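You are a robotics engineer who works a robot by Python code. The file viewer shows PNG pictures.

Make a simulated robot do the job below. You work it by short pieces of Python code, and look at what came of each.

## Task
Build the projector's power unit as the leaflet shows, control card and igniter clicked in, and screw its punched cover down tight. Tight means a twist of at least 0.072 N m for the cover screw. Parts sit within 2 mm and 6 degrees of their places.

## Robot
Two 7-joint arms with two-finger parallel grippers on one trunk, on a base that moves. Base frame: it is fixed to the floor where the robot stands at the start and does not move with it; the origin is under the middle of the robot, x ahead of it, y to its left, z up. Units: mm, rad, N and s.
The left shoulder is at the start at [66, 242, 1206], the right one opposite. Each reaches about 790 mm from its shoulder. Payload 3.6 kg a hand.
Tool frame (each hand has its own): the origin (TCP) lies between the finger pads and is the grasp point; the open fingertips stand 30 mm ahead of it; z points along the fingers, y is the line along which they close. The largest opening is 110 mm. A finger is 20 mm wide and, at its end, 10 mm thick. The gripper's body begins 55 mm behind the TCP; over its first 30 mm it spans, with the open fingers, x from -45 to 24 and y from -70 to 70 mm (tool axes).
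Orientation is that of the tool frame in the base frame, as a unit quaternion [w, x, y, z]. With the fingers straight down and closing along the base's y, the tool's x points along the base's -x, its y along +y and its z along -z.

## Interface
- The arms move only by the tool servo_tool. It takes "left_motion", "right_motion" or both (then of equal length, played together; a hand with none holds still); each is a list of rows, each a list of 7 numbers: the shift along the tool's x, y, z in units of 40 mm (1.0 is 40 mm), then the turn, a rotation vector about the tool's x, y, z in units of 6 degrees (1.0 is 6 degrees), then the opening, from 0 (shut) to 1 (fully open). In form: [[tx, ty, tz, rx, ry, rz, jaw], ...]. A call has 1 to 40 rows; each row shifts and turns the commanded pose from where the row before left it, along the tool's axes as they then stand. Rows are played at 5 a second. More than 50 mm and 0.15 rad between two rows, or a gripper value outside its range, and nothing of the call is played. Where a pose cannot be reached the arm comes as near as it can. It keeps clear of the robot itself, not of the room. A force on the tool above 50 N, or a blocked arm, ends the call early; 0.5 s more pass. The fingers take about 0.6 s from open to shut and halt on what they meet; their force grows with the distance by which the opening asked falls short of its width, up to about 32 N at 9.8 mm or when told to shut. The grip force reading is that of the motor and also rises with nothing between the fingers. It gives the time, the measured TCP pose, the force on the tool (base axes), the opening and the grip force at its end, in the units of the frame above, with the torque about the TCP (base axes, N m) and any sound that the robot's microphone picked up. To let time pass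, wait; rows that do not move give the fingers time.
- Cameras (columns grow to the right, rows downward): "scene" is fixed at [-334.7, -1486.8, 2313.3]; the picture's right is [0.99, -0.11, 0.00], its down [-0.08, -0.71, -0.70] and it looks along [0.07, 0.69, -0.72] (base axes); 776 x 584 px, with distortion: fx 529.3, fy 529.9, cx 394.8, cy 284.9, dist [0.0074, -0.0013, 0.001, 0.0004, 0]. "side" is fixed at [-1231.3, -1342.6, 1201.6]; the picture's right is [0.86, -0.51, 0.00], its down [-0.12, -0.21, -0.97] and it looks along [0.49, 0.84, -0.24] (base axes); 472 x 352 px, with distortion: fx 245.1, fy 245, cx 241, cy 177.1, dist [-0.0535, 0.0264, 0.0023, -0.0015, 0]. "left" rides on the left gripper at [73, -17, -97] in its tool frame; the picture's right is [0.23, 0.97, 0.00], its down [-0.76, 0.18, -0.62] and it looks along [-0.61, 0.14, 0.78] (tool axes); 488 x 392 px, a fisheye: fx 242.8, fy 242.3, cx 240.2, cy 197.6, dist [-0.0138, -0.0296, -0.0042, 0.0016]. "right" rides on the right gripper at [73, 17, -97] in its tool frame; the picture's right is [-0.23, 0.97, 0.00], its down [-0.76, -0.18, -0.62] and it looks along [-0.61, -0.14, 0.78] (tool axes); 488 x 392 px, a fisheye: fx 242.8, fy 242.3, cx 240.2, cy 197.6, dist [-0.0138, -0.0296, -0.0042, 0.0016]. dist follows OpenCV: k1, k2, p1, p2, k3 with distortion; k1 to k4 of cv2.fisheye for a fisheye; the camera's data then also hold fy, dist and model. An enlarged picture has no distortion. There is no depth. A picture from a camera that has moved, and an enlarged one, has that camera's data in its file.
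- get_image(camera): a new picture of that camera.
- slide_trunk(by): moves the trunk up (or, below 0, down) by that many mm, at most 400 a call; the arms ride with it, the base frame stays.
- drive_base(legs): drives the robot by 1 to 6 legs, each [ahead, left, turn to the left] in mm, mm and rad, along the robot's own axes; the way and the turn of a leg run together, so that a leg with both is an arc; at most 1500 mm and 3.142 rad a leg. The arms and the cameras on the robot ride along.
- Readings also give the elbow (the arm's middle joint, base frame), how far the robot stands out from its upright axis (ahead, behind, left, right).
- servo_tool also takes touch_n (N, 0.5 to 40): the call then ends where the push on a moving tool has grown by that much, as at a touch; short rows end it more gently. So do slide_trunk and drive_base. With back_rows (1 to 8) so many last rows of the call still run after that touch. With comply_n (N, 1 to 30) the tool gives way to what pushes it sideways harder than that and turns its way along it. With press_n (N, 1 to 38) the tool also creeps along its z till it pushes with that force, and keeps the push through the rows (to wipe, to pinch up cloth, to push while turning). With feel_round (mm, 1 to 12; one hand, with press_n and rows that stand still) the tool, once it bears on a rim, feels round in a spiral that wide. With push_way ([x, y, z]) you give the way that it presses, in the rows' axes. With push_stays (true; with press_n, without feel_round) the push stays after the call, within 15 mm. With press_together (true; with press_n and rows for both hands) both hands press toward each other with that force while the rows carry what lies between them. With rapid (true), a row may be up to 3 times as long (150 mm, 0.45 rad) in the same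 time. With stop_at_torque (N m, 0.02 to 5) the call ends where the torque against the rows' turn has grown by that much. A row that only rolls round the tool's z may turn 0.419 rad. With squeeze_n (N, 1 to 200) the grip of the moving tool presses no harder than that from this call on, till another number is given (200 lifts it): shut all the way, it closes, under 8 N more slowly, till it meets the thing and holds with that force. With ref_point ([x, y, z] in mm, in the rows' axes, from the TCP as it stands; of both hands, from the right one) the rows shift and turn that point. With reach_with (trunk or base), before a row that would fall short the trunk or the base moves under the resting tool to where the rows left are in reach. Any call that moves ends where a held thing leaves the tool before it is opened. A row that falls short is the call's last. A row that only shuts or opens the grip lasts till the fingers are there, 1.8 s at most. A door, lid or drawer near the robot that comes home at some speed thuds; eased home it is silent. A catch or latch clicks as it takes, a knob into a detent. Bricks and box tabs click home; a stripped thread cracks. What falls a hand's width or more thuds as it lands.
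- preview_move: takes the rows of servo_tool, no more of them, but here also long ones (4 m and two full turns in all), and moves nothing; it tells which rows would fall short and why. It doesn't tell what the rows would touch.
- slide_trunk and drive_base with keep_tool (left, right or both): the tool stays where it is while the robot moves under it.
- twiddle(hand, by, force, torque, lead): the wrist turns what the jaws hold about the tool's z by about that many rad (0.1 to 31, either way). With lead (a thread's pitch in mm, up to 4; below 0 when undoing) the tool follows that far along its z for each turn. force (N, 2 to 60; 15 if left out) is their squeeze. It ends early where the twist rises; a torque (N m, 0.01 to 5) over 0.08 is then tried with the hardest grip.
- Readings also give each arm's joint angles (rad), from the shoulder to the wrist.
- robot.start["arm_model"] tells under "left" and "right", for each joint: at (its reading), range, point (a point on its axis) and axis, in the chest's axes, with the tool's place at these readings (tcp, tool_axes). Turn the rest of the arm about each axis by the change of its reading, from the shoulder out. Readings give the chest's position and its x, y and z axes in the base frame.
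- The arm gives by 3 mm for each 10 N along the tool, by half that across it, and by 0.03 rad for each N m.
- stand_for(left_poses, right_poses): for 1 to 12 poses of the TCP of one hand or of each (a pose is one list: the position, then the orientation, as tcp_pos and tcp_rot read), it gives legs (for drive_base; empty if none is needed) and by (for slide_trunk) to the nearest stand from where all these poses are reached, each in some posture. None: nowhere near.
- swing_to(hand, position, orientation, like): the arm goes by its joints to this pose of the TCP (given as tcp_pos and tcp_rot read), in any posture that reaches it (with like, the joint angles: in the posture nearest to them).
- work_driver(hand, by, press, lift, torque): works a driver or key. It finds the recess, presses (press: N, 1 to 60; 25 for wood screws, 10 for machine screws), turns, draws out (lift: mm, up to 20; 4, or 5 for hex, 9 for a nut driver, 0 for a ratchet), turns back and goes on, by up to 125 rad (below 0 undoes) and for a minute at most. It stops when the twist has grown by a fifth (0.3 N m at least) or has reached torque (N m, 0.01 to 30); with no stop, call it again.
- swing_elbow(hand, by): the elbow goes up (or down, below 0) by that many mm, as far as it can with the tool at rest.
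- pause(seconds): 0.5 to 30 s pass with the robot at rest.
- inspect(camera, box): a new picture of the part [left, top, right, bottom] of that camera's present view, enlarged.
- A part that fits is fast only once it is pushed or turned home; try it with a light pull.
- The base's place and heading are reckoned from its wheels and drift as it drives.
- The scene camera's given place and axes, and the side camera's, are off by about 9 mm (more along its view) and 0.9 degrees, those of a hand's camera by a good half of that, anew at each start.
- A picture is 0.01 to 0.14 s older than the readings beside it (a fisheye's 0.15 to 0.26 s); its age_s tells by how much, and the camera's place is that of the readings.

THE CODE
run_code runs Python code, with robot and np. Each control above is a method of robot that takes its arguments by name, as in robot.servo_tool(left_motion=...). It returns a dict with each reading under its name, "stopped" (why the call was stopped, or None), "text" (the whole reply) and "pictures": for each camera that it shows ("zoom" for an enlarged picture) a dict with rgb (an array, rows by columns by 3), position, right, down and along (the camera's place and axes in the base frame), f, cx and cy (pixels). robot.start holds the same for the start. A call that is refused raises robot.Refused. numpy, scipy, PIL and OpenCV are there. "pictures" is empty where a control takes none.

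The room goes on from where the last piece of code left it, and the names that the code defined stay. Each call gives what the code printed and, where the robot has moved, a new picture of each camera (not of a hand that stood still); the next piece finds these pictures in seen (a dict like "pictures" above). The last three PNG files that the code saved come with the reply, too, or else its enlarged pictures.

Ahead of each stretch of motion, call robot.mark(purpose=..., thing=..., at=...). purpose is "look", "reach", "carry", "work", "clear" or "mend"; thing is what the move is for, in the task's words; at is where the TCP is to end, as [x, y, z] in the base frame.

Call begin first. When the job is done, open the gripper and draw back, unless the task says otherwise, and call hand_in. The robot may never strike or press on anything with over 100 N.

Request:
begin()

```text
The code runs in /workdir/runs/start0.
time: 0.0
left_tcp_pos: [407.4, 52.4, 1133.3]
left_tcp_rot: [0.0, -0.001, 1.0, -0.001]
left_force: [0.6, -0.1, -0.1]
left_wrist_torque: [0.0, -0.01, 0.0]
left_finger_gap: 110.0
left_gripper_force: 0.1
left_joint angles: [2.236, 0.374, -1.806, 1.85, 2.567, -1.705, 1.902]
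left_elbow: [327.9, 332.7, 1350.6]
right_tcp_pos: [233.9, -556.1, 1093.7]
right_tcp_rot: [0.0, 0.0, 1.0, 0.0]
right_force: [0.3, 0.1, 0.2]
right_wrist_torque: [0.01, 0.01, 0.01]
right_finger_gap: 110.1
right_gripper_force: 0.1
right_joint angles: [1.778, 0.117, 1.353, 2.04, 0.668, 2.135, 0.227]
right_elbow: [372.2, -307.1, 1236.4]
trunk travel left (down, up): [-321.0, 442.0]
robot x, y, heading: [-5.2, 1.9, 0.004]
stands out: [463.0, 281.0, 390.0, 626.0]
chest position: [47.6, -0.6, 1208.1]
chest axes: [[0.9916, 0.0, -0.1296], [0.0, 1.0, 0.0001], [0.1296, -0.0001, 0.9916]]
at 0 s; pictures: scene, right, left, side
```

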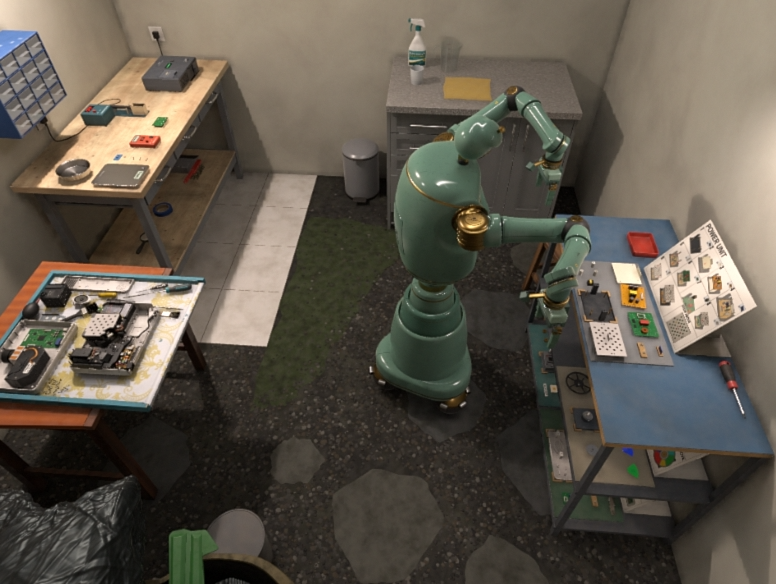

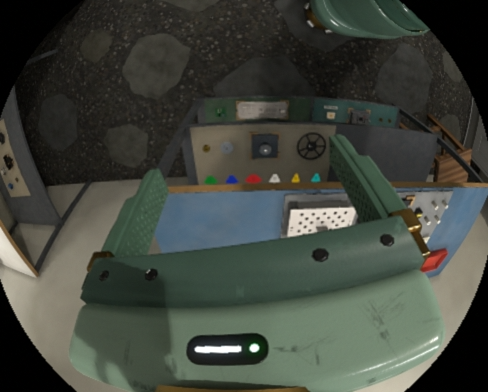

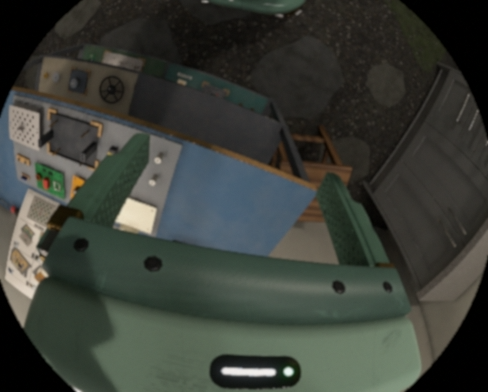

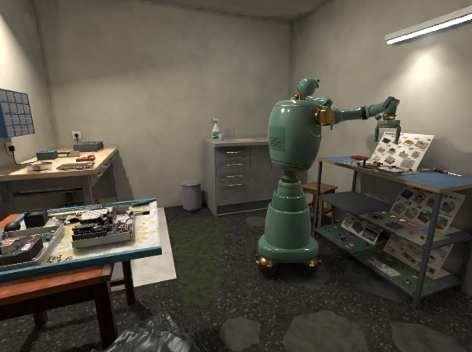

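```python
from PIL import Image
import cv2
def save(p,name,scale=1):
    im=Image.fromarray(p['rgb'] if isinstance(p,dict) else p)
    if scale!=1: im=im.resize((int(im.width*scale),int(im.height*scale)),Image.LANCZOS)
    im.save(name)
def zoom(cam,box,name=None):
    r=robot.inspect(camera=cam,box=box)
    p=r['pictures']['zoom']
    if name: save(p,name)
    return p
z1=zoom('scene',[635,210,765,360],'a.png')
z2=zoom('scene',[565,250,685,375],'b.png')
z3=zoom('side',[355,120,445,185],'c.png')
print(z1['rgb'].shape,{k:v for k,v in z1.items() if k!='rgb'})
print(robot.start.keys()); print(robot.start['arm_model'])
```

```text
(584, 776, 3) {'position': array([ -334.7, -1486.8,  2313.3]), 'right': array([ 0.9944, -0.1058,  0.    ]), 'down': array([-0.0759, -0.713 , -0.697 ]), 'along': array([ 0.0738,  0.6931, -0.7171]), 'f': 2066.3, 'cx': -771.9, 'cy': 291.9, 'age_s': 0.022}
dict_keys(['stopped', 'text', 'time', 'left_tcp_pos', 'left_tcp_rot', 'left_force', 'left_wrist_torque', 'left_finger_gap', 'left_gripper_force', 'left_joint angles', 'left_elbow', 'right_tcp_pos', 'right_tcp_rot', 'right_force', 'right_wrist_torque', 'right_finger_gap', 'right_gripper_force', 'right_joint angles', 'right_elbow', 'trunk travel left (down, up)', 'robot x, y, heading', 'stands out', 'chest position', 'chest axes', 'pictures', 'arm_model'])
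{'left': {'at': [2.23664, 0.3735, -1.80554, 1.85057, 2.56703, -1.70571, 1.90206], 'range': [[-1.15192, 2.96706], [-0.40143, 2.56563], [-2.56563, 2.56563], [0.03491, 2.51327], [-2.86234, 2.86234], [-2.86234, 2.86234], [-3.00197, 3.00197]], 'point': [[19.4, 173.8, 0.2], [19.4, 241.9, 0.2], [87.9, 276.0, 54.0], [260.1, 329.3, 180.8], [302.8, 242.8, 185.8], [342.8, 52.6, 161.6], [349.8, 52.6, 107.0]], 'axis': [[0.0, -1.0, 0.0001], [-0.6181, 0.0001, 0.7861], [-0.7319, -0.3649, -0.5755], [0.5344, 0.2165, -0.817], [-0.2042, 0.9711, 0.1237], [-0.8766, 0.2809, 0.3908], [-0.1284, 0.0004, 0.9917]], 'slides': [False, False, False, False, False, False, False], 'tcp': [367.2, 52.5, -26.9], 'tool_axes': [[-0.9917, -0.0011, -0.1284], [-0.001, 1.0, -0.0005], [0.1284, -0.0004, -0.9917]]}, 'right': {'at': [1.77779, 0.11711, 1.35228, 2.03959, 0.66933, 2.13367, 0.22742], 'range': [[-1.15192, 2.96706], [-0.40143, 2.56563], [-2.56563, 2.56563], [0.03491, 2.51327], [-2.86234, 2.86234], [-2.86234, 2.86234], [-3.00197, 3.00197]], 'point': [[19.4, -173.5, 0.2], [19.4, -241.6, 0.2], [110.3, -252.5, 19.4], [318.0, -306.2, 69.6], [288.0, -396.9, 84.4], [174.7, -556.0, 99.2], [181.8, -556.0, 44.7]], 'axis': [[0.0, -1.0, 0.0001], [0.2059, -0.0001, -0.9786], [0.9719, -0.1167, 0.2045], [0.1763, -0.2154, -0.9605], [-0.5784, -0.8122, 0.076], [0.2583, -0.8438, -0.4704], [0.1295, -0.0003, -0.9916]], 'slides': [False, False, False, False, False, False, False], 'tcp': [199.3, -556.0, -89.2], 'tool_axes': [[-0.9916, 0.0, -0.1295], [0.0001, 1.0, -0.0003], [0.1295, -0.0003, -0.9916]]}}
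at 0 s; pictures: a.png, b.png, c.png
```

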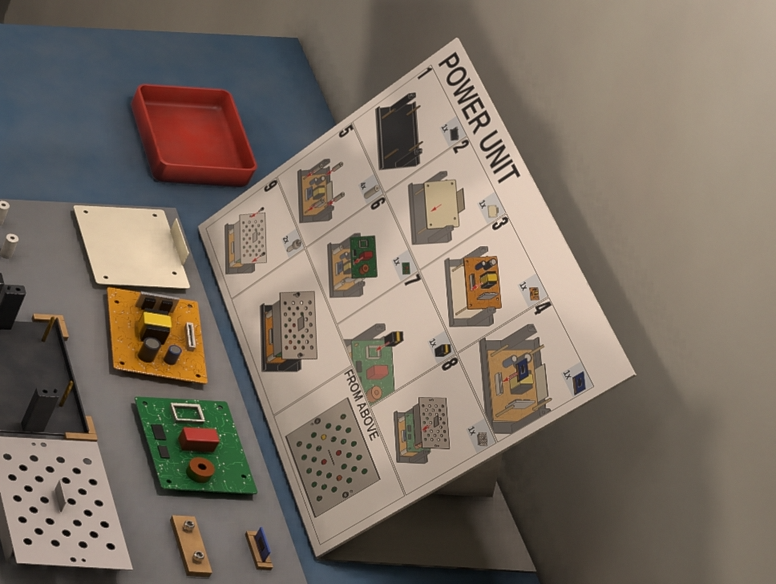

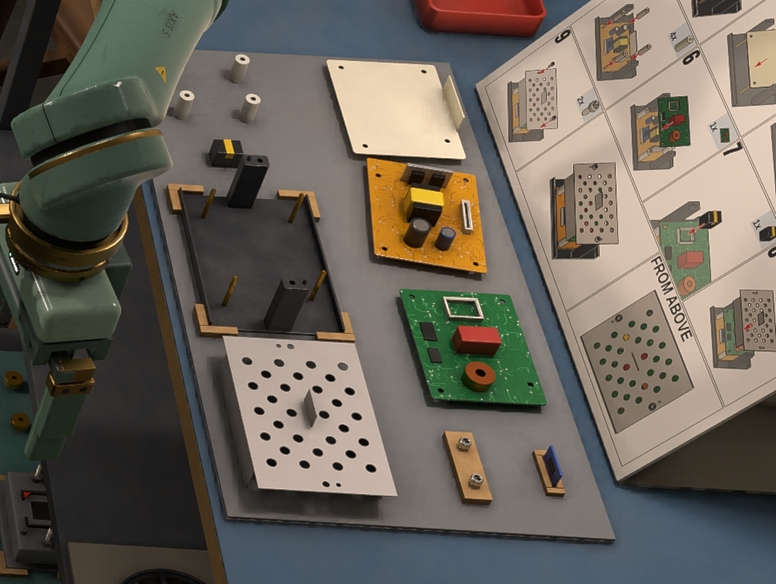

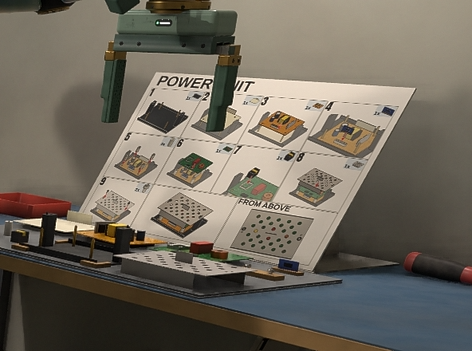

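```python
def ray(p,u,v):
    # undistorted pictures only or handle dist
    if 'dist' in p and p.get('dist') is not None:
        K=np.array([[p['f'],0,p['cx']],[0,p.get('fy',p['f']),p['cy']],[0,0,1.]])
        pts=np.array([[[u,v]]],float)
        if 'fish' in str(p.get('model')):
            x,y=cv2.fisheye.undistortPoints(pts,K,np.array(p['dist'],float))[0,0]
        else:
            x,y=cv2.undistortPoints(pts,K,np.array(p['dist'],float))[0,0]
    else:
        x=(u-p['cx'])/p['f']; y=(v-p['cy'])/p['f']
    d=x*np.array(p['right'])+y*np.array(p['down'])+np.array(p['along'])
    return np.array(p['position'],float), d/np.linalg.norm(d)
def proj(p,X):
    X=np.atleast_2d(np.array(X,float))-np.array(p['position'])
    c=np.stack([X@np.array(p['right']),X@np.array(p['down']),X@np.array(p['along'])],1)
    if 'dist' in p and p.get('dist') is not None:
        K=np.array([[p['f'],0,p['cx']],[0,p.get('fy',p['f']),p['cy']],[0,0,1.]])
        if 'fish' in str(p.get('model')):
            uv=cv2.fisheye.projectPoints(c[None],np.zeros(3),np.zeros(3),K,np.array(p['dist'],float))[0][0]
        else:
            uv=cv2.projectPoints(c,np.zeros(3),np.zeros(3),K,np.array(p['dist'],float))[0][:,0]
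        return uv
    return np.stack([p['cx']+p['f']*c[:,0]/c[:,2],p['cy']+p['f']*c[:,1]/c[:,2]],1)
def onz(p,u,v,z):
    o,d=ray(p,u,v); return o+d*(z-o[2])/d[2]
def tri(obs):
    A=np.zeros((3,3));b=np.zeros(3);R=[]
    for p,u,v in obs:
        o,d=ray(p,u,v);M=np.eye(3)-np.outer(d,d);A+=M;b+=M@o;R.append((o,M))
    X=np.linalg.solve(A,b)
    return X,[round(float(np.linalg.norm(M@(X-o))),2) for o,M in R]
np.set_printoptions(precision=3,suppress=True)
S0=robot.start['pictures']
for k in S0: print(k,{a:b for a,b in S0[k].items() if a!='rgb'})
# leaflet corners
TL,e1=tri([(z1,457,38),(z3,157,72)]);TR,e2=tri([(z1,636,375),(z3,418,88)]);BR,e3=tri([(z1,318,557),(z3,312,272)])
print(TL,TR,BR,e1,e2,e3)
za=zoom('scene',[640,215,760,305]);zb=zoom('scene',[640,270,760,360])
print(za['f'],zb['f'])
def rect(pics,O,U,V,w,h):
    gu,gv=np.meshgrid(np.linspace(0,1,w),np.linspace(0,1,h))
    X=O+gu[...,None]*U+gv[...,None]*V
    acc=np.zeros((h,w,3));n=np.zeros((h,w,1))
    for p in pics:
        uv=proj(p,X.reshape(-1,3)).reshape(h,w,2).astype(np.float32)
        im=cv2.remap(p['rgb'],uv[...,0],uv[...,1],cv2.INTER_CUBIC)
        H,W=p['rgb'].shape[:2]
        m=((uv[...,0]>1)&(uv[...,0]<W-2)&(uv[...,1]>1)&(uv[...,1]<H-2))[...,None]
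        acc+=im*m;n+=m
    return (acc/np.maximum(n,1)).clip(0,255).astype(np.uint8)
L=rect([za,zb],TL,TR-TL,BR-TR,1800,1300)
save(L,'a.png')
```

```text
scene {'position': array([ -334.7, -1486.8,  2313.3]), 'right': array([ 0.994, -0.106,  0.   ]), 'down': array([-0.076, -0.713, -0.697]), 'along': array([ 0.074,  0.693, -0.717]), 'f': 529.3, 'cx': 394.8, 'cy': 284.9, 'fy': 529.9, 'dist': array([ 0.007, -0.001,  0.001,  0.   ,  0.   ]), 'model': 'radial', 'age_s': 0.022}
right {'position': array([ 159.1, -540.7, 1189.4]), 'right': array([0.227, 0.974, 0.   ]), 'down': array([ 0.762, -0.178,  0.623]), 'along': array([ 0.607, -0.141, -0.782]), 'f': 242.8, 'cx': 240.2, 'cy': 197.6, 'fy': 242.3, 'dist': array([-0.014, -0.03 , -0.004,  0.002]), 'model': 'fisheye', 'age_s': 0.201}
left {'position': array([ 335.9,   34.8, 1231.2]), 'right': array([-0.229,  0.974,  0.   ]), 'down': array([0.762, 0.179, 0.622]), 'along': array([ 0.606,  0.142, -0.783]), 'f': 242.8, 'cx': 240.2, 'cy': 197.6, 'fy': 242.3, 'dist': array([-0.014, -0.03 , -0.004,  0.002]), 'model': 'fisheye', 'age_s': 0.248}
side {'position': array([-1231.3, -1342.6,  1201.6]), 'right': array([ 0.86, -0.51,  0.  ]), 'down': array([-0.122, -0.207, -0.971]), 'along': array([ 0.495,  0.835, -0.24 ]), 'f': 245.1, 'cx': 241.0, 'cy': 177.1, 'fy': 245.0, 'dist': array([-0.053,  0.026,  0.002, -0.002,  0.   ]), 'model': 'radial', 'age_s': 0.04}
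[ 971.505 -116.027 1089.291] [ 895.327 -530.214 1087.199] [ 750.524 -498.7    826.584] [15.7, 15.7] [15.36, 15.36] [15.91, 15.91]
3440.9 3440.9
at 0 s; pictures: a.png
```

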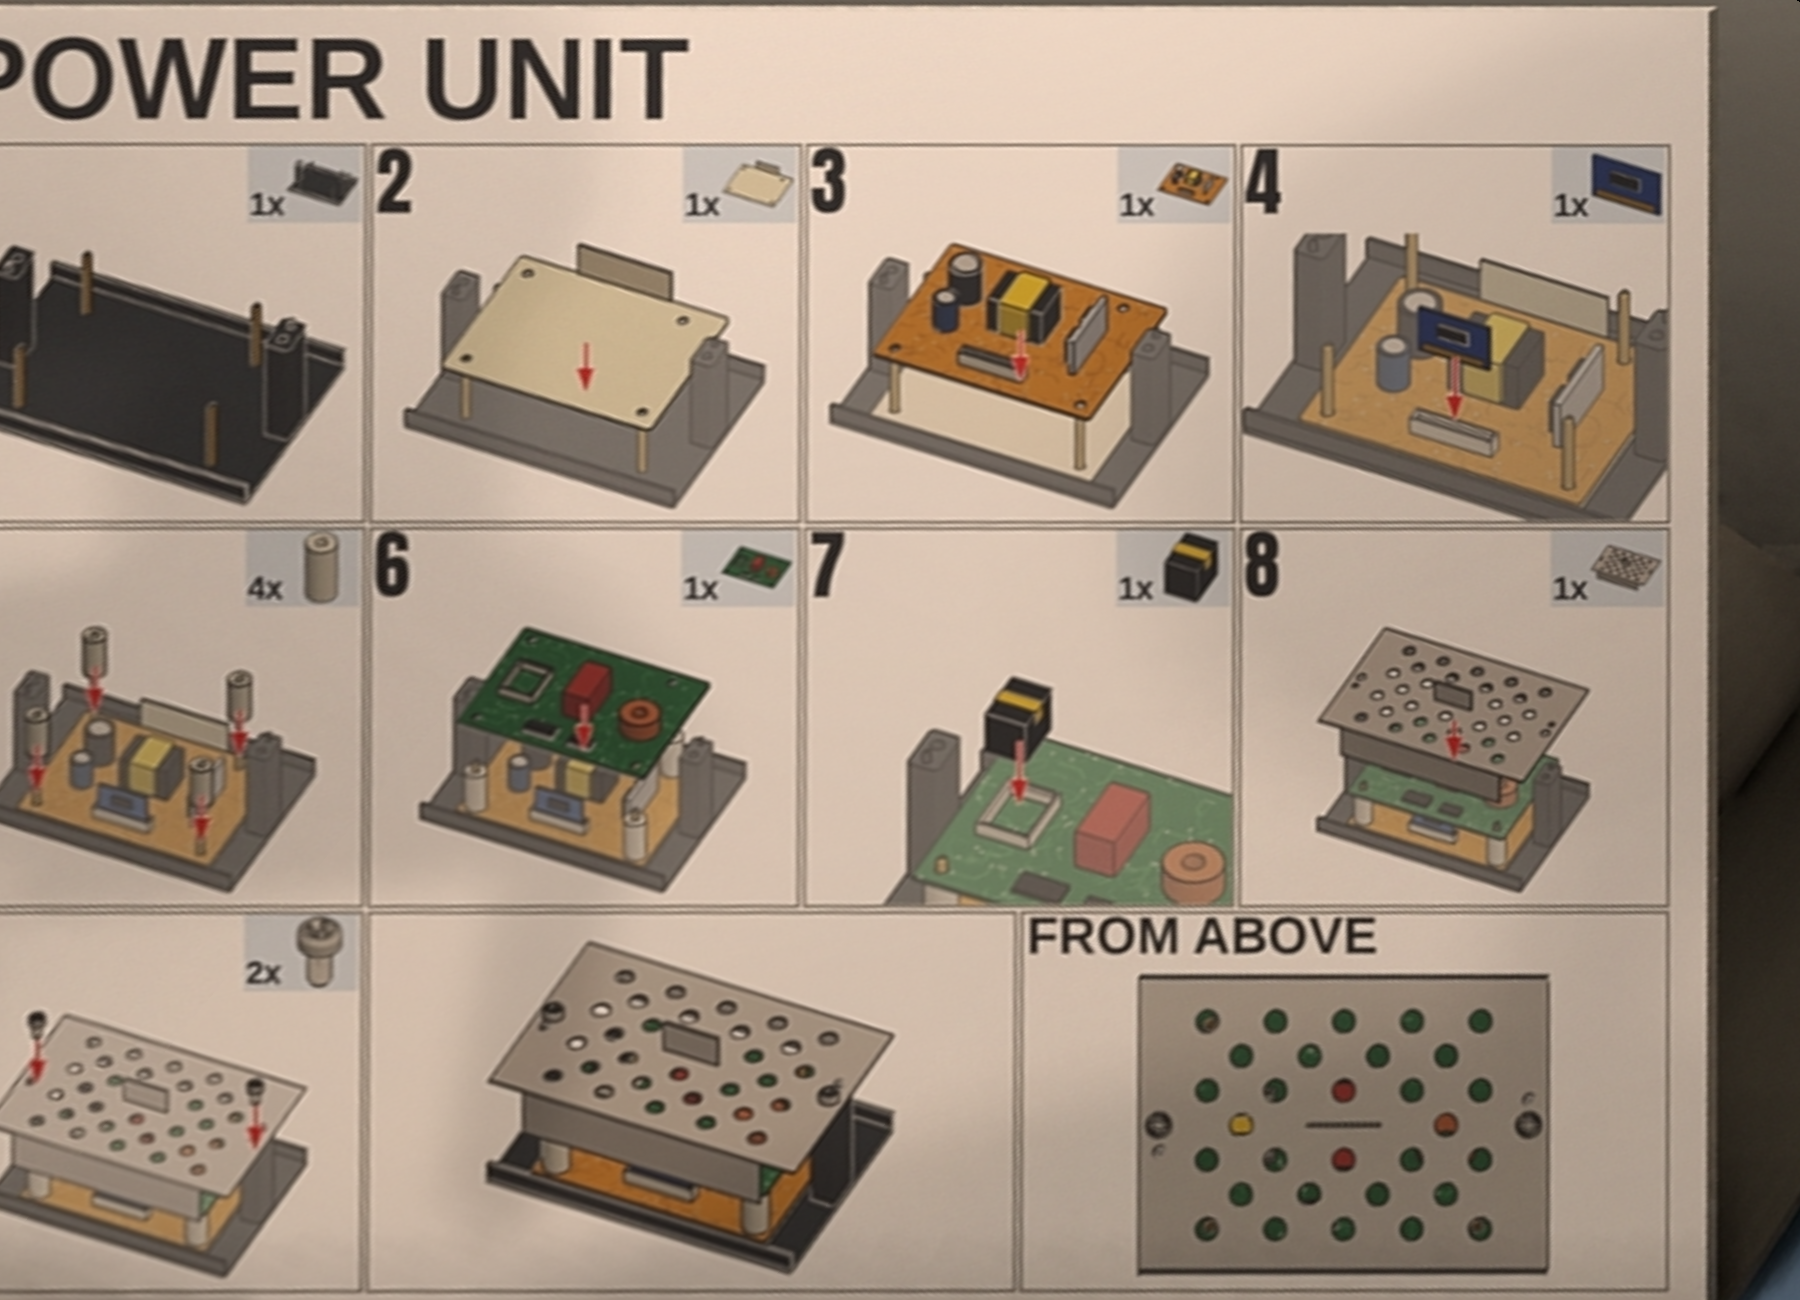

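```python
def conv(pa,pb,uv):
    return [( (u-pa['cx'])/pa['f']*pb['f']+pb['cx'], (v-pa['cy'])/pa['f']*pb['f']+pb['cy']) for u,v in uv]
cs=[(457,38),(636,375),(318,557),(198,227)]
W,H=2100,1485
acc=np.zeros((H,W,3));n=np.zeros((H,W,1))
for p in (za,zb):
    M=cv2.getPerspectiveTransform(np.float32(conv(z1,p,cs)),np.float32([[0,0],[W,0],[W,H],[0,H]]))
    m=cv2.warpPerspective(np.ones(p['rgb'].shape[:2],np.uint8),M,(W,H),flags=cv2.INTER_NEAREST)[...,None]
    m=cv2.erode(m,np.ones((15,15)))[...,None]
    acc+=cv2.warpPerspective(p['rgb'],M,(W,H),flags=cv2.INTER_CUBIC)*m;n+=m
L=(acc/np.maximum(n,1)).astype(np.uint8)
save(L[150:1060,:1100],'a.png',1.4)
zc=zoom('scene',[570,255,680,330],None);zd=zoom('scene',[575,300,685,375],None)
save(zc,'b.png',2);save(zd,'c.png',2);print(zc['f'],zd['f'])
```

```text
3750.5 3750.5
at 0 s; pictures: a.png, b.png, c.png
```

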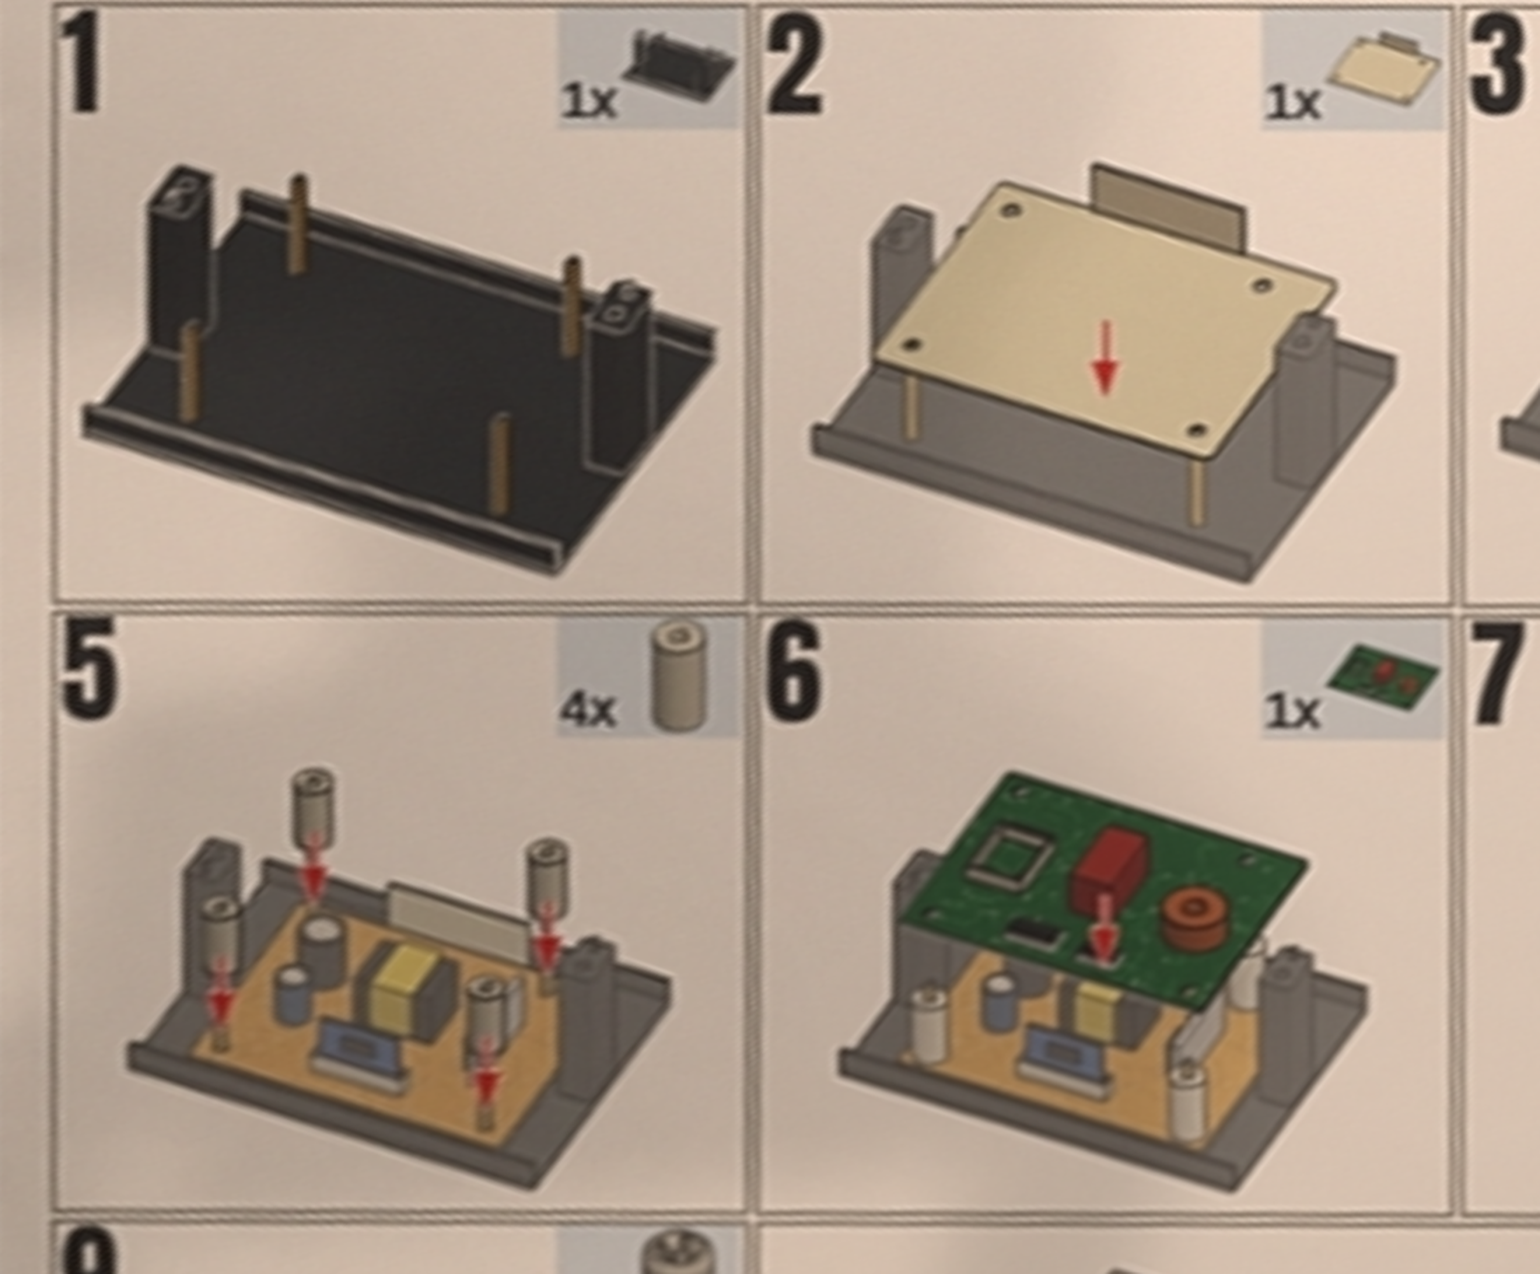

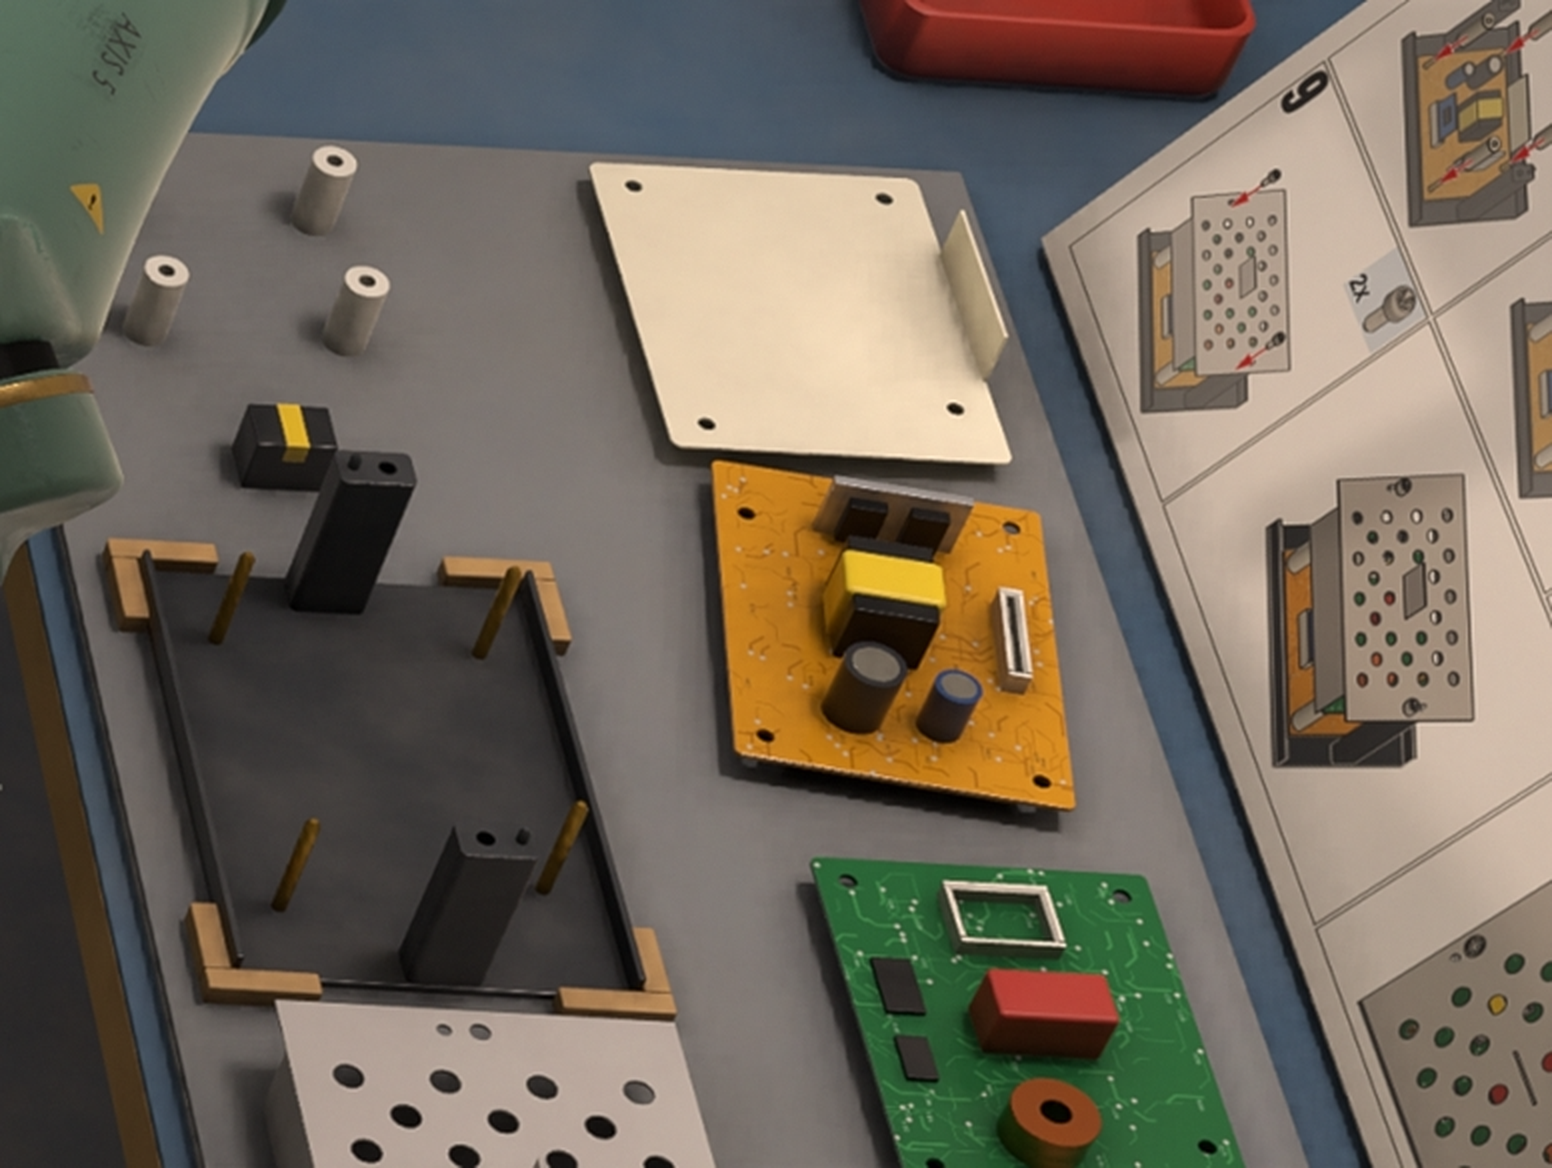

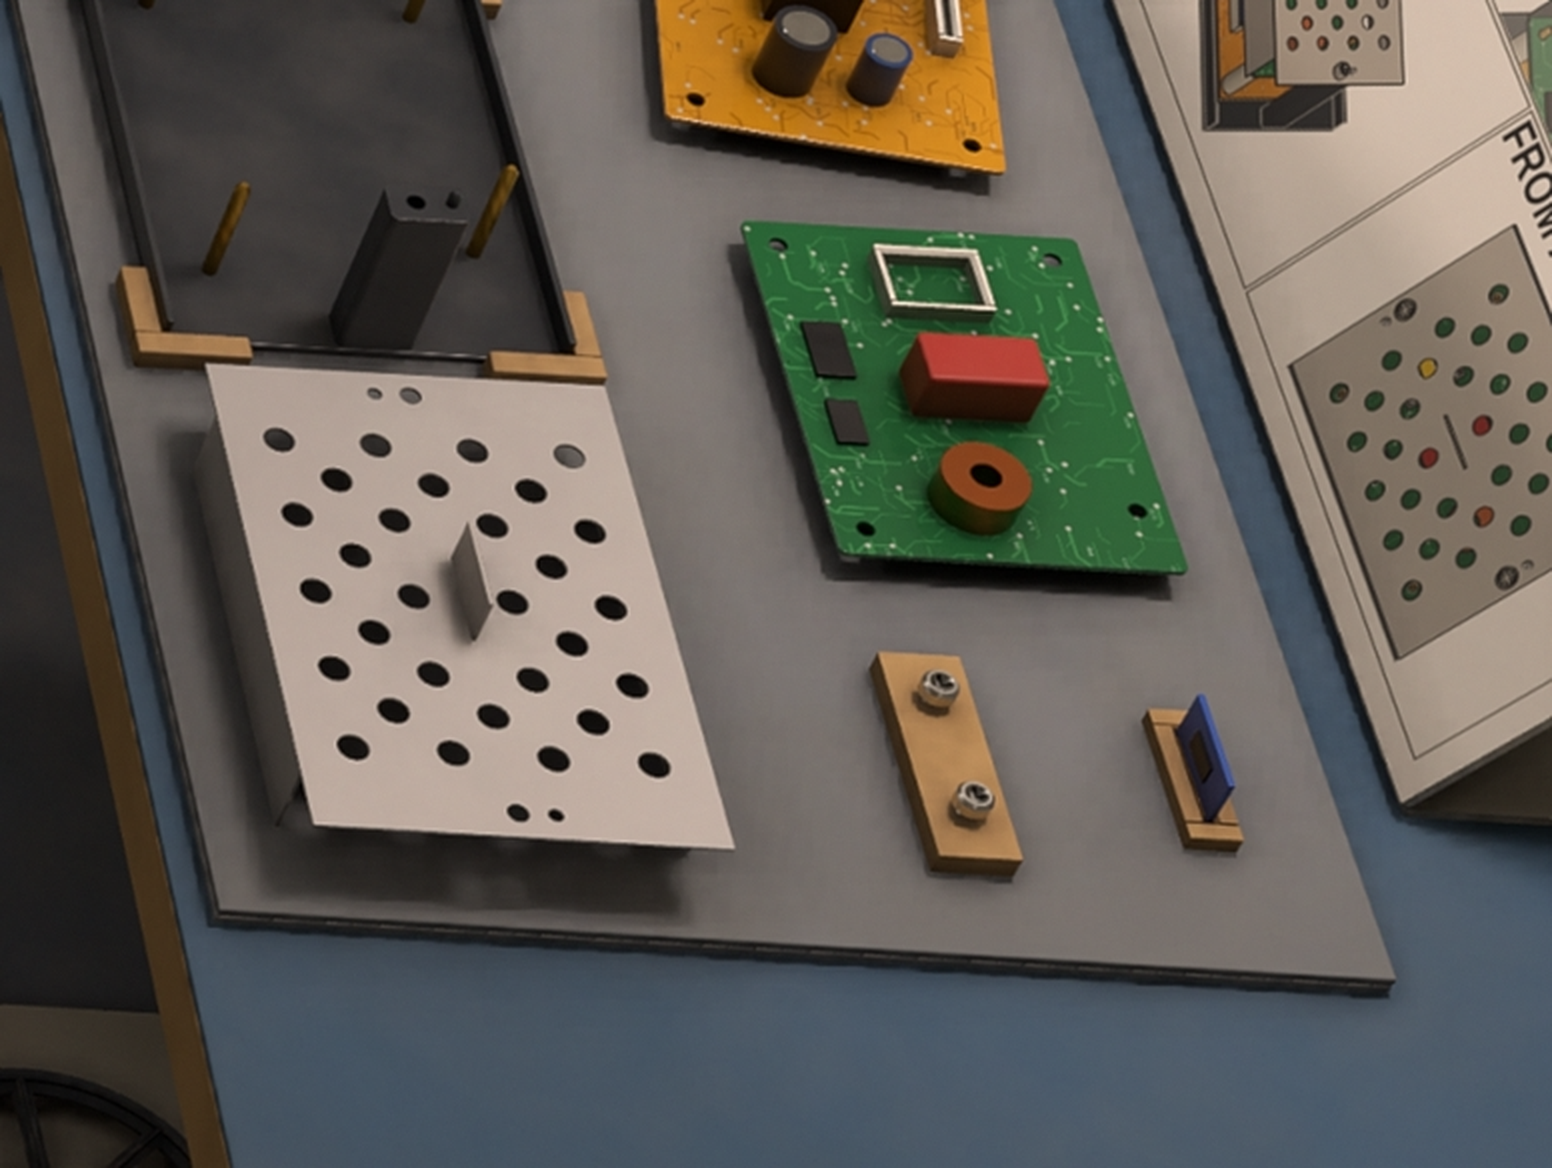

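```python
zl=zoom('left',[5,95,175,230]);save(zl,'a.png',3)
zr=zoom('right',[275,185,375,245]);save(zr,'b.png',3)
zs=zoom('scene',[690,350,776,425]);save(zs,'c.png',1.5)
for z in (zl,zr,zs): print(z['rgb'].shape,{k:v for k,v in z.items() if k!='rgb'})
```

```text
(488, 488, 3) {'position': array([ 335.9,   34.8, 1231.2]), 'right': array([-0.229,  0.974,  0.   ]), 'down': array([0.762, 0.179, 0.622]), 'along': array([ 0.606,  0.142, -0.783]), 'f': 205.6, 'cx': 440.9, 'cy': 440.9, 'age_s': 0.248}
(488, 488, 3) {'position': array([ 159.1, -540.7, 1189.4]), 'right': array([0.227, 0.974, 0.   ]), 'down': array([ 0.762, -0.178,  0.623]), 'along': array([ 0.607, -0.141, -0.782]), 'f': 991.4, 'cx': -143.3, 'cy': 161.9, 'age_s': 0.201}
(584, 776, 3) {'position': array([ -334.7, -1486.8,  2313.3]), 'right': array([ 0.994, -0.106,  0.   ]), 'down': array([-0.076, -0.713, -0.697]), 'along': array([ 0.074,  0.693, -0.717]), 'f': 4130.5, 'cx': -2239.9, 'cy': -503.1, 'age_s': 0.022}
at 0 s; pictures: a.png, b.png, c.png
```

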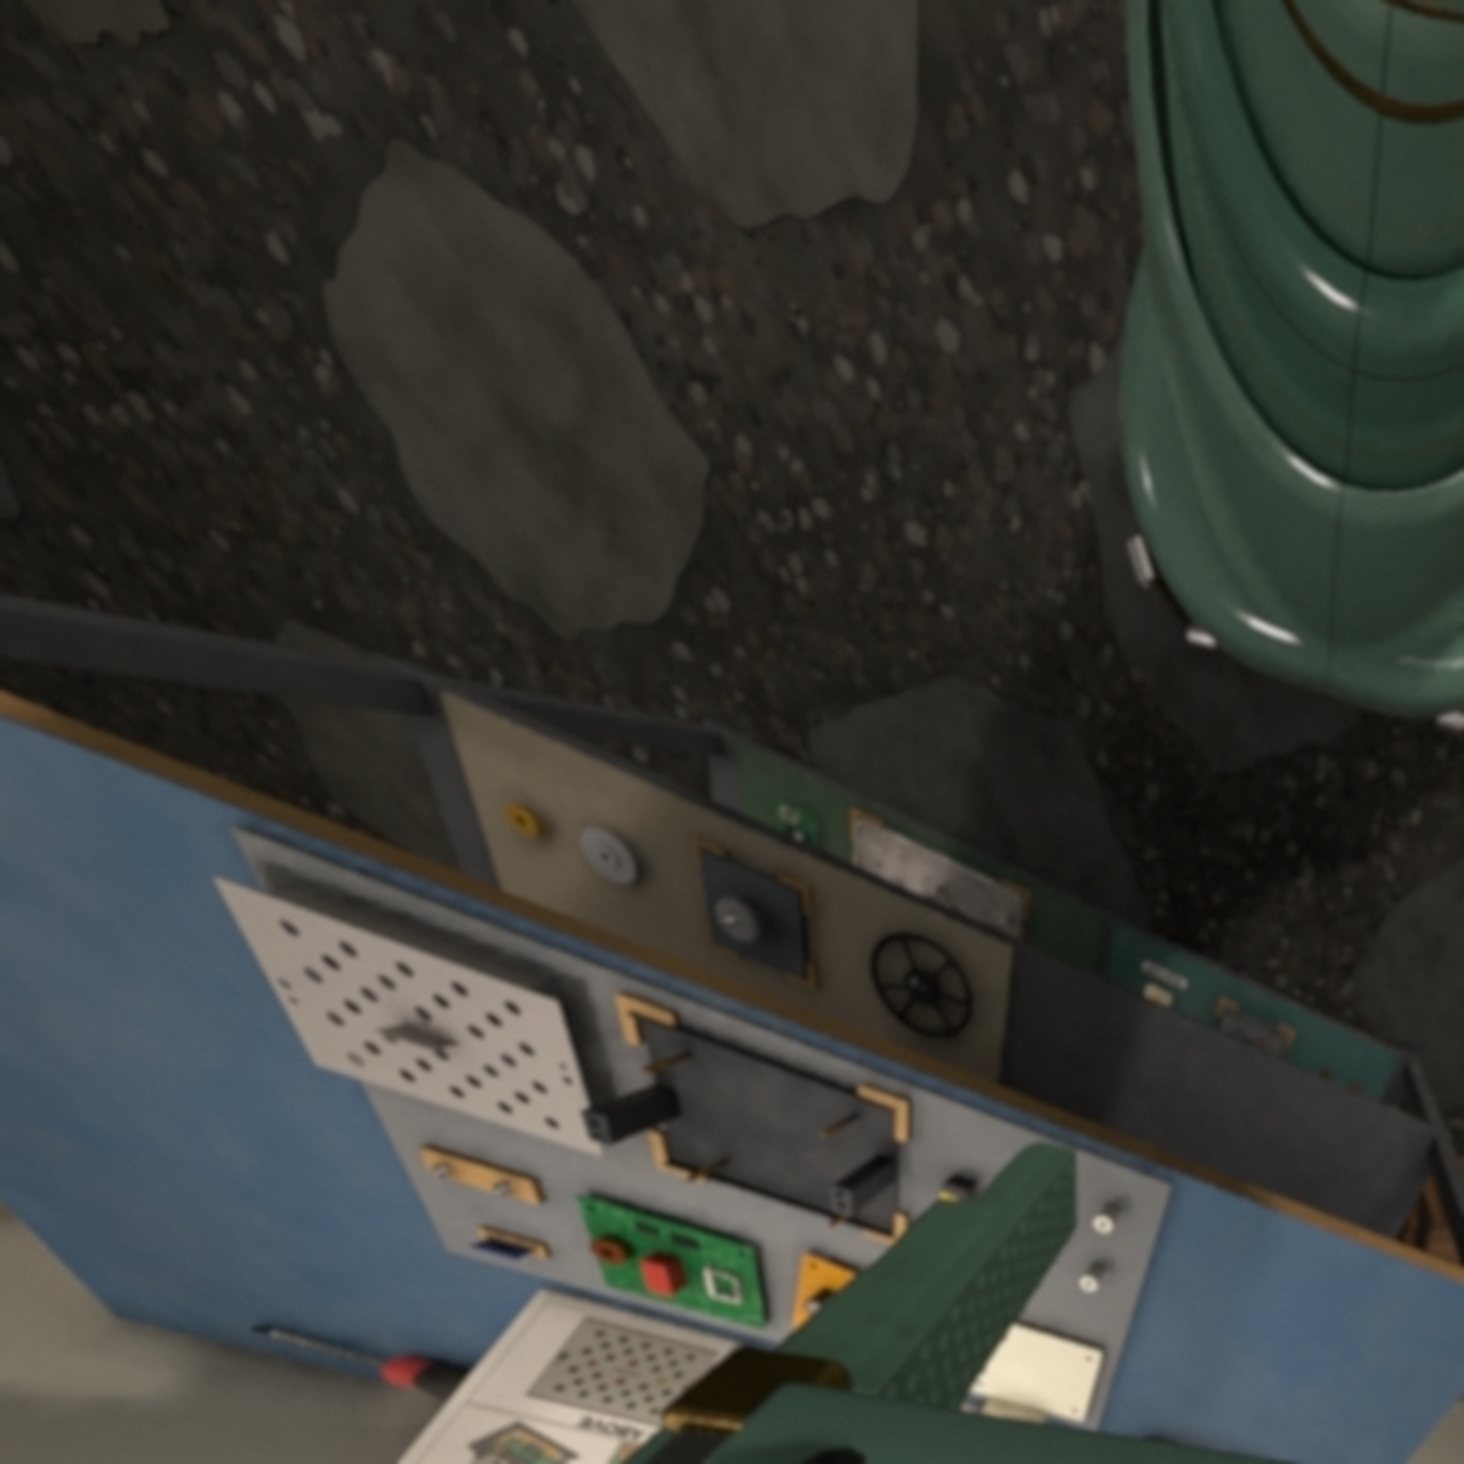

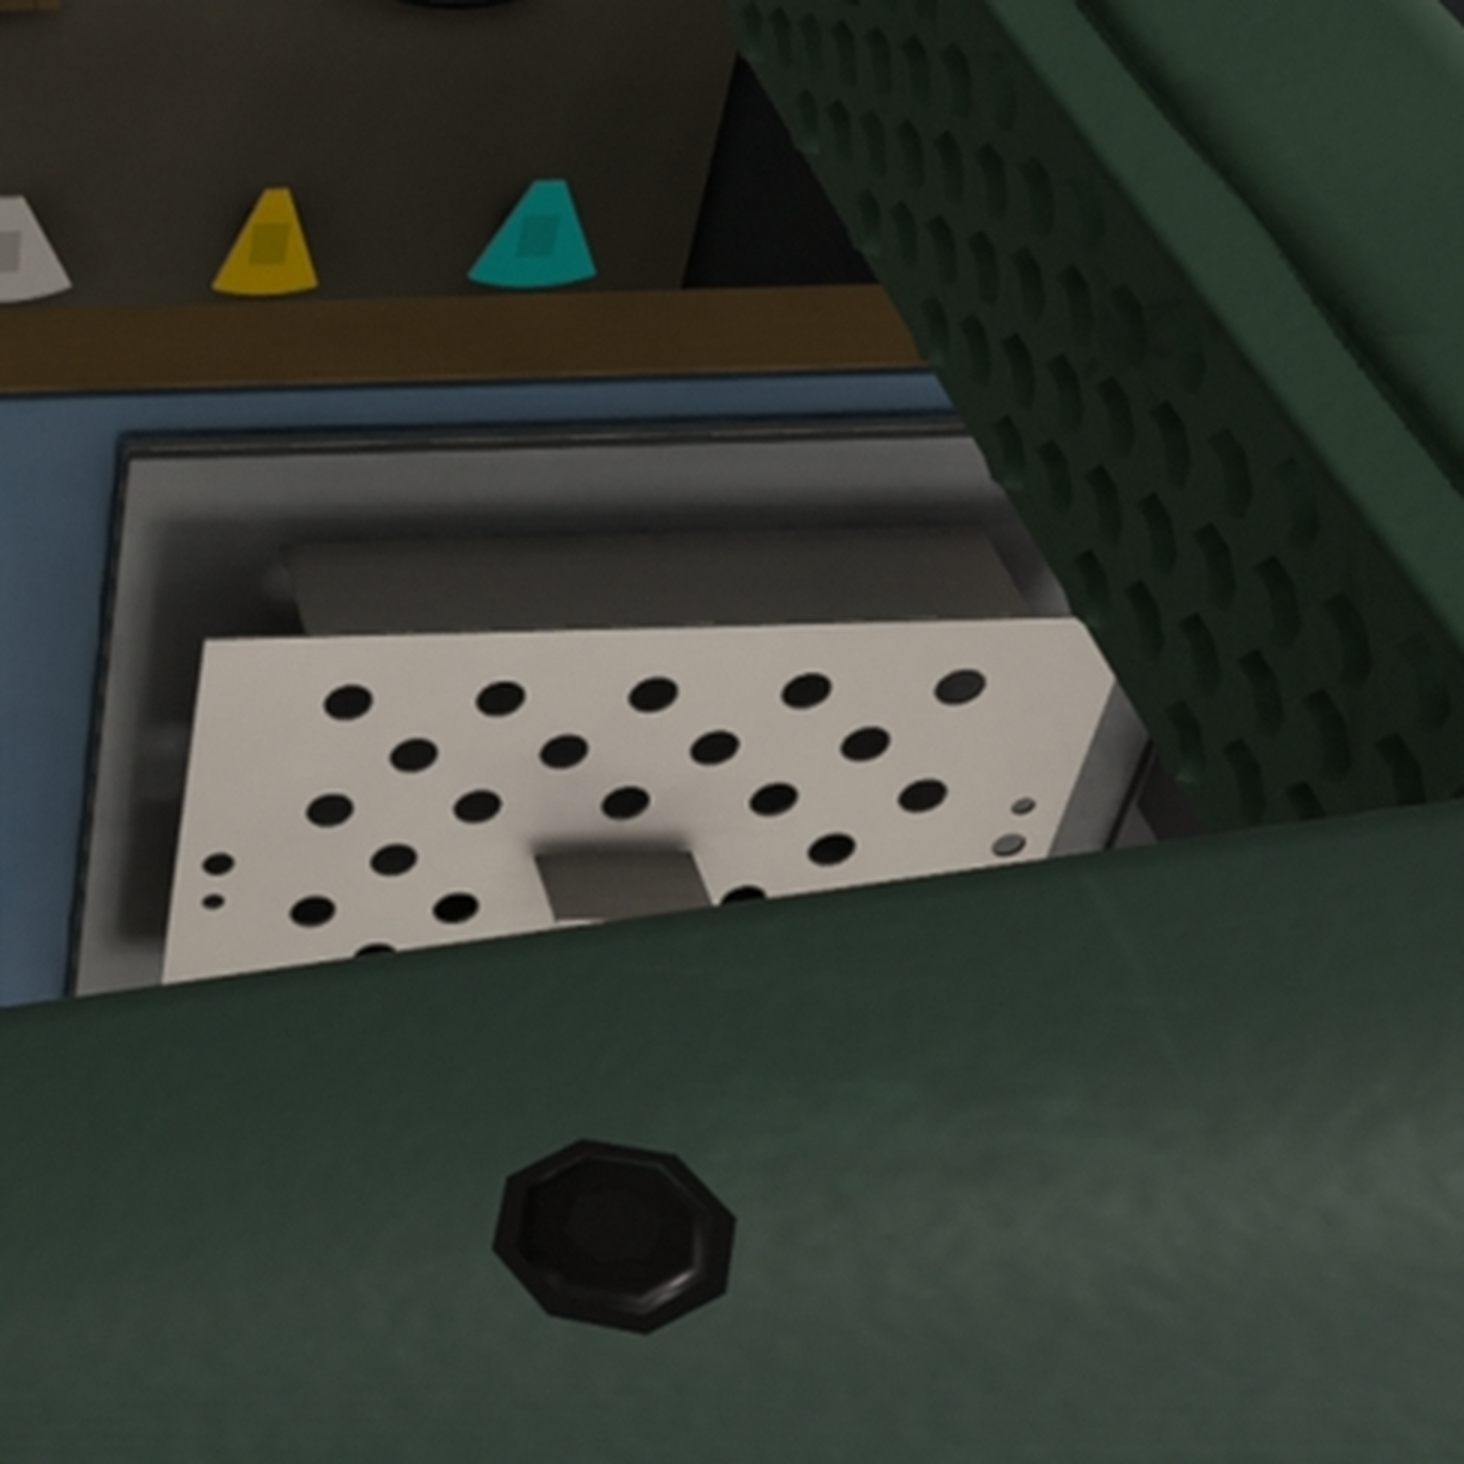

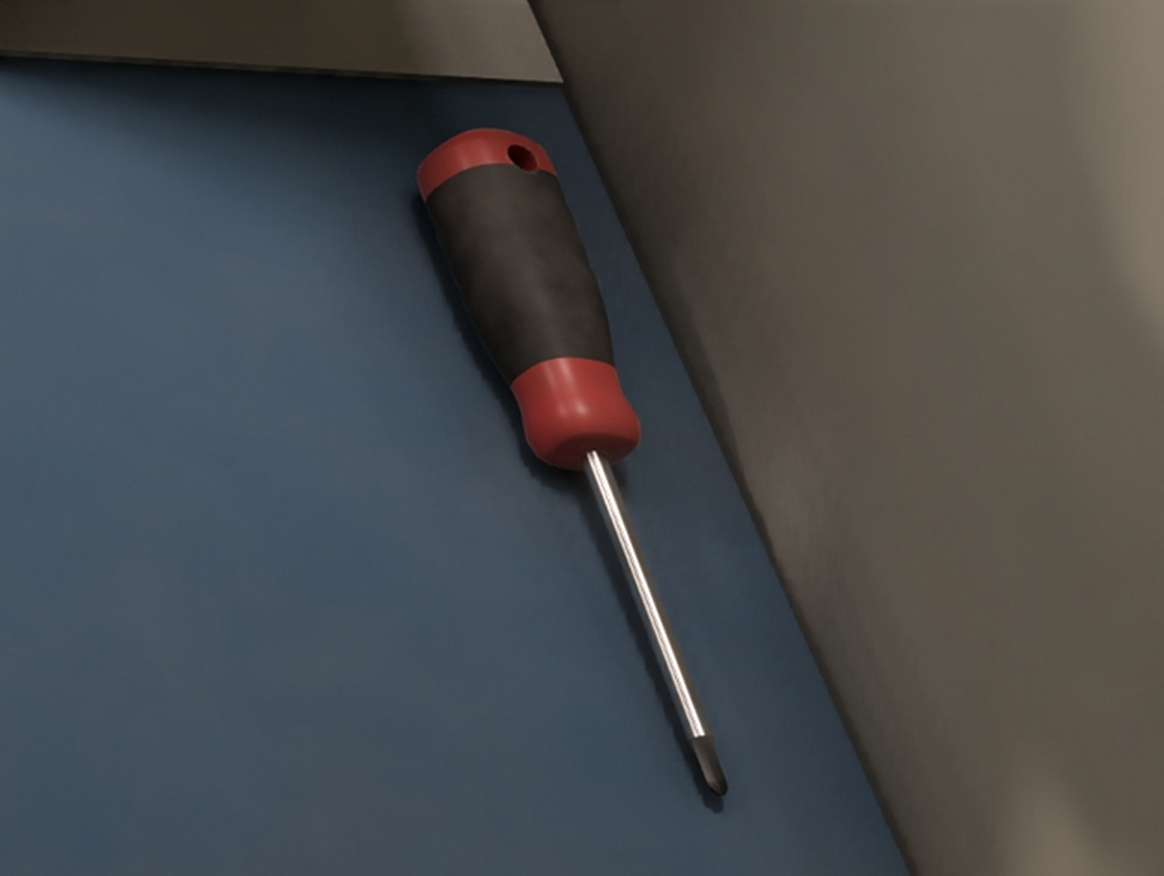

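```python
def U(u,v,s): return ((u+0.5)/s-0.5,(v+0.5)/s-0.5)
print('mat corner',tri([(zd,*U(217,910,2)),(zr,*U(131,460,3)),(zl,*U(235,829,3))]),tri([(zr,*U(131,460,3)),(zl,*U(235,829,3))]),tri([(zd,*U(217,910,2)),(zr,*U(131,460,3))]))
print('cover corner',tri([(zd,*U(314,824,2)),(zr,*U(205,640,3)),(zl,*U(217,879,3))]),tri([(zr,*U(205,640,3)),(zl,*U(217,879,3))]))
print('cover hole',tri([(zd,*U(279,440,2)),(zr,*U(960,687,3)),(zl,*U(513,1008,3))]))
print('tower R',tri([(zc,*U(485,838,2)),(zl,*U(596,1124,3))]))
print('tower L',tri([(zc,*U(388,467,2)),(zl,*U(842,1198,3))]))
print('spacer',tri([(zc,*U(334,160,2)),(zl,*U(1088,1283,3))]))
for z in (830,845):
  print(z)
  for n,p,u,v in [('mat FR',zd,217,910),('mat BR',zd,1394,981),('mat BL',zc,961,173),('sFL',zc,216,640),('sBL',zc,479,655),('sFR',zc,279,907),('sBR',zc,544,890),('hFL',zc,633,186),('hBL',zc,884,198),('hFR',zc,706,424),('hBR',zc,955,409)]:
    print(n,onz(p,*U(u,v,2),z))
```

```text
mat corner (array([ 449.478, -503.288,  836.081]), [16.82, 17.94, 11.05]) (array([ 463.783, -520.308,  816.89 ]), [0.59, 0.59]) (array([ 413.258, -522.35 ,  884.057]), [4.12, 4.12])
cover corner (array([ 468.501, -497.389,  858.832]), [16.72, 18.25, 10.56]) (array([ 483.059, -514.378,  840.49 ]), [0.66, 0.66])
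cover hole (array([ 503.462, -384.965,  859.426]), [18.99, 20.05, 8.01])
tower R (array([ 543.   , -322.125,  898.852]), [4.21, 4.21])
tower L (array([ 560.185, -199.923,  904.279]), [1.3, 1.3])
spacer (array([602.102, -66.189, 886.023]), [2.31, 2.31])
830
mat FR [ 445.993 -482.682  830.   ]
mat BR [ 719.691 -532.821  830.   ]
mat BL [813.028 -36.338 830.   ]
sFL [ 535.35  -190.943  830.   ]
sBL [ 603.889 -203.789  830.   ]
sFR [ 517.906 -284.885  830.   ]
sBR [ 589.008 -286.538  830.   ]
hFL [717.26  -31.588 830.   ]
hBL [786.718 -43.983 830.   ]
hFR [ 699.732 -126.049  830.   ]
hBR [ 770.97  -127.734  830.   ]
845
mat FR [ 438.098 -492.836  845.   ]
mat BR [ 709.028 -542.468  845.   ]
mat BL [801.421 -51.006 845.   ]
sFL [ 526.552 -204.048  845.   ]
sBL [ 594.397 -216.764  845.   ]
sFR [ 509.284 -297.04   845.   ]
sBR [ 579.667 -298.676  845.   ]
hFL [706.622 -46.304 845.   ]
hBL [775.378 -58.573 845.   ]
hFR [ 689.271 -139.809  845.   ]
hBR [ 759.789 -141.478  845.   ]
at 0 s; pictures: none, as the robot has not moved
```

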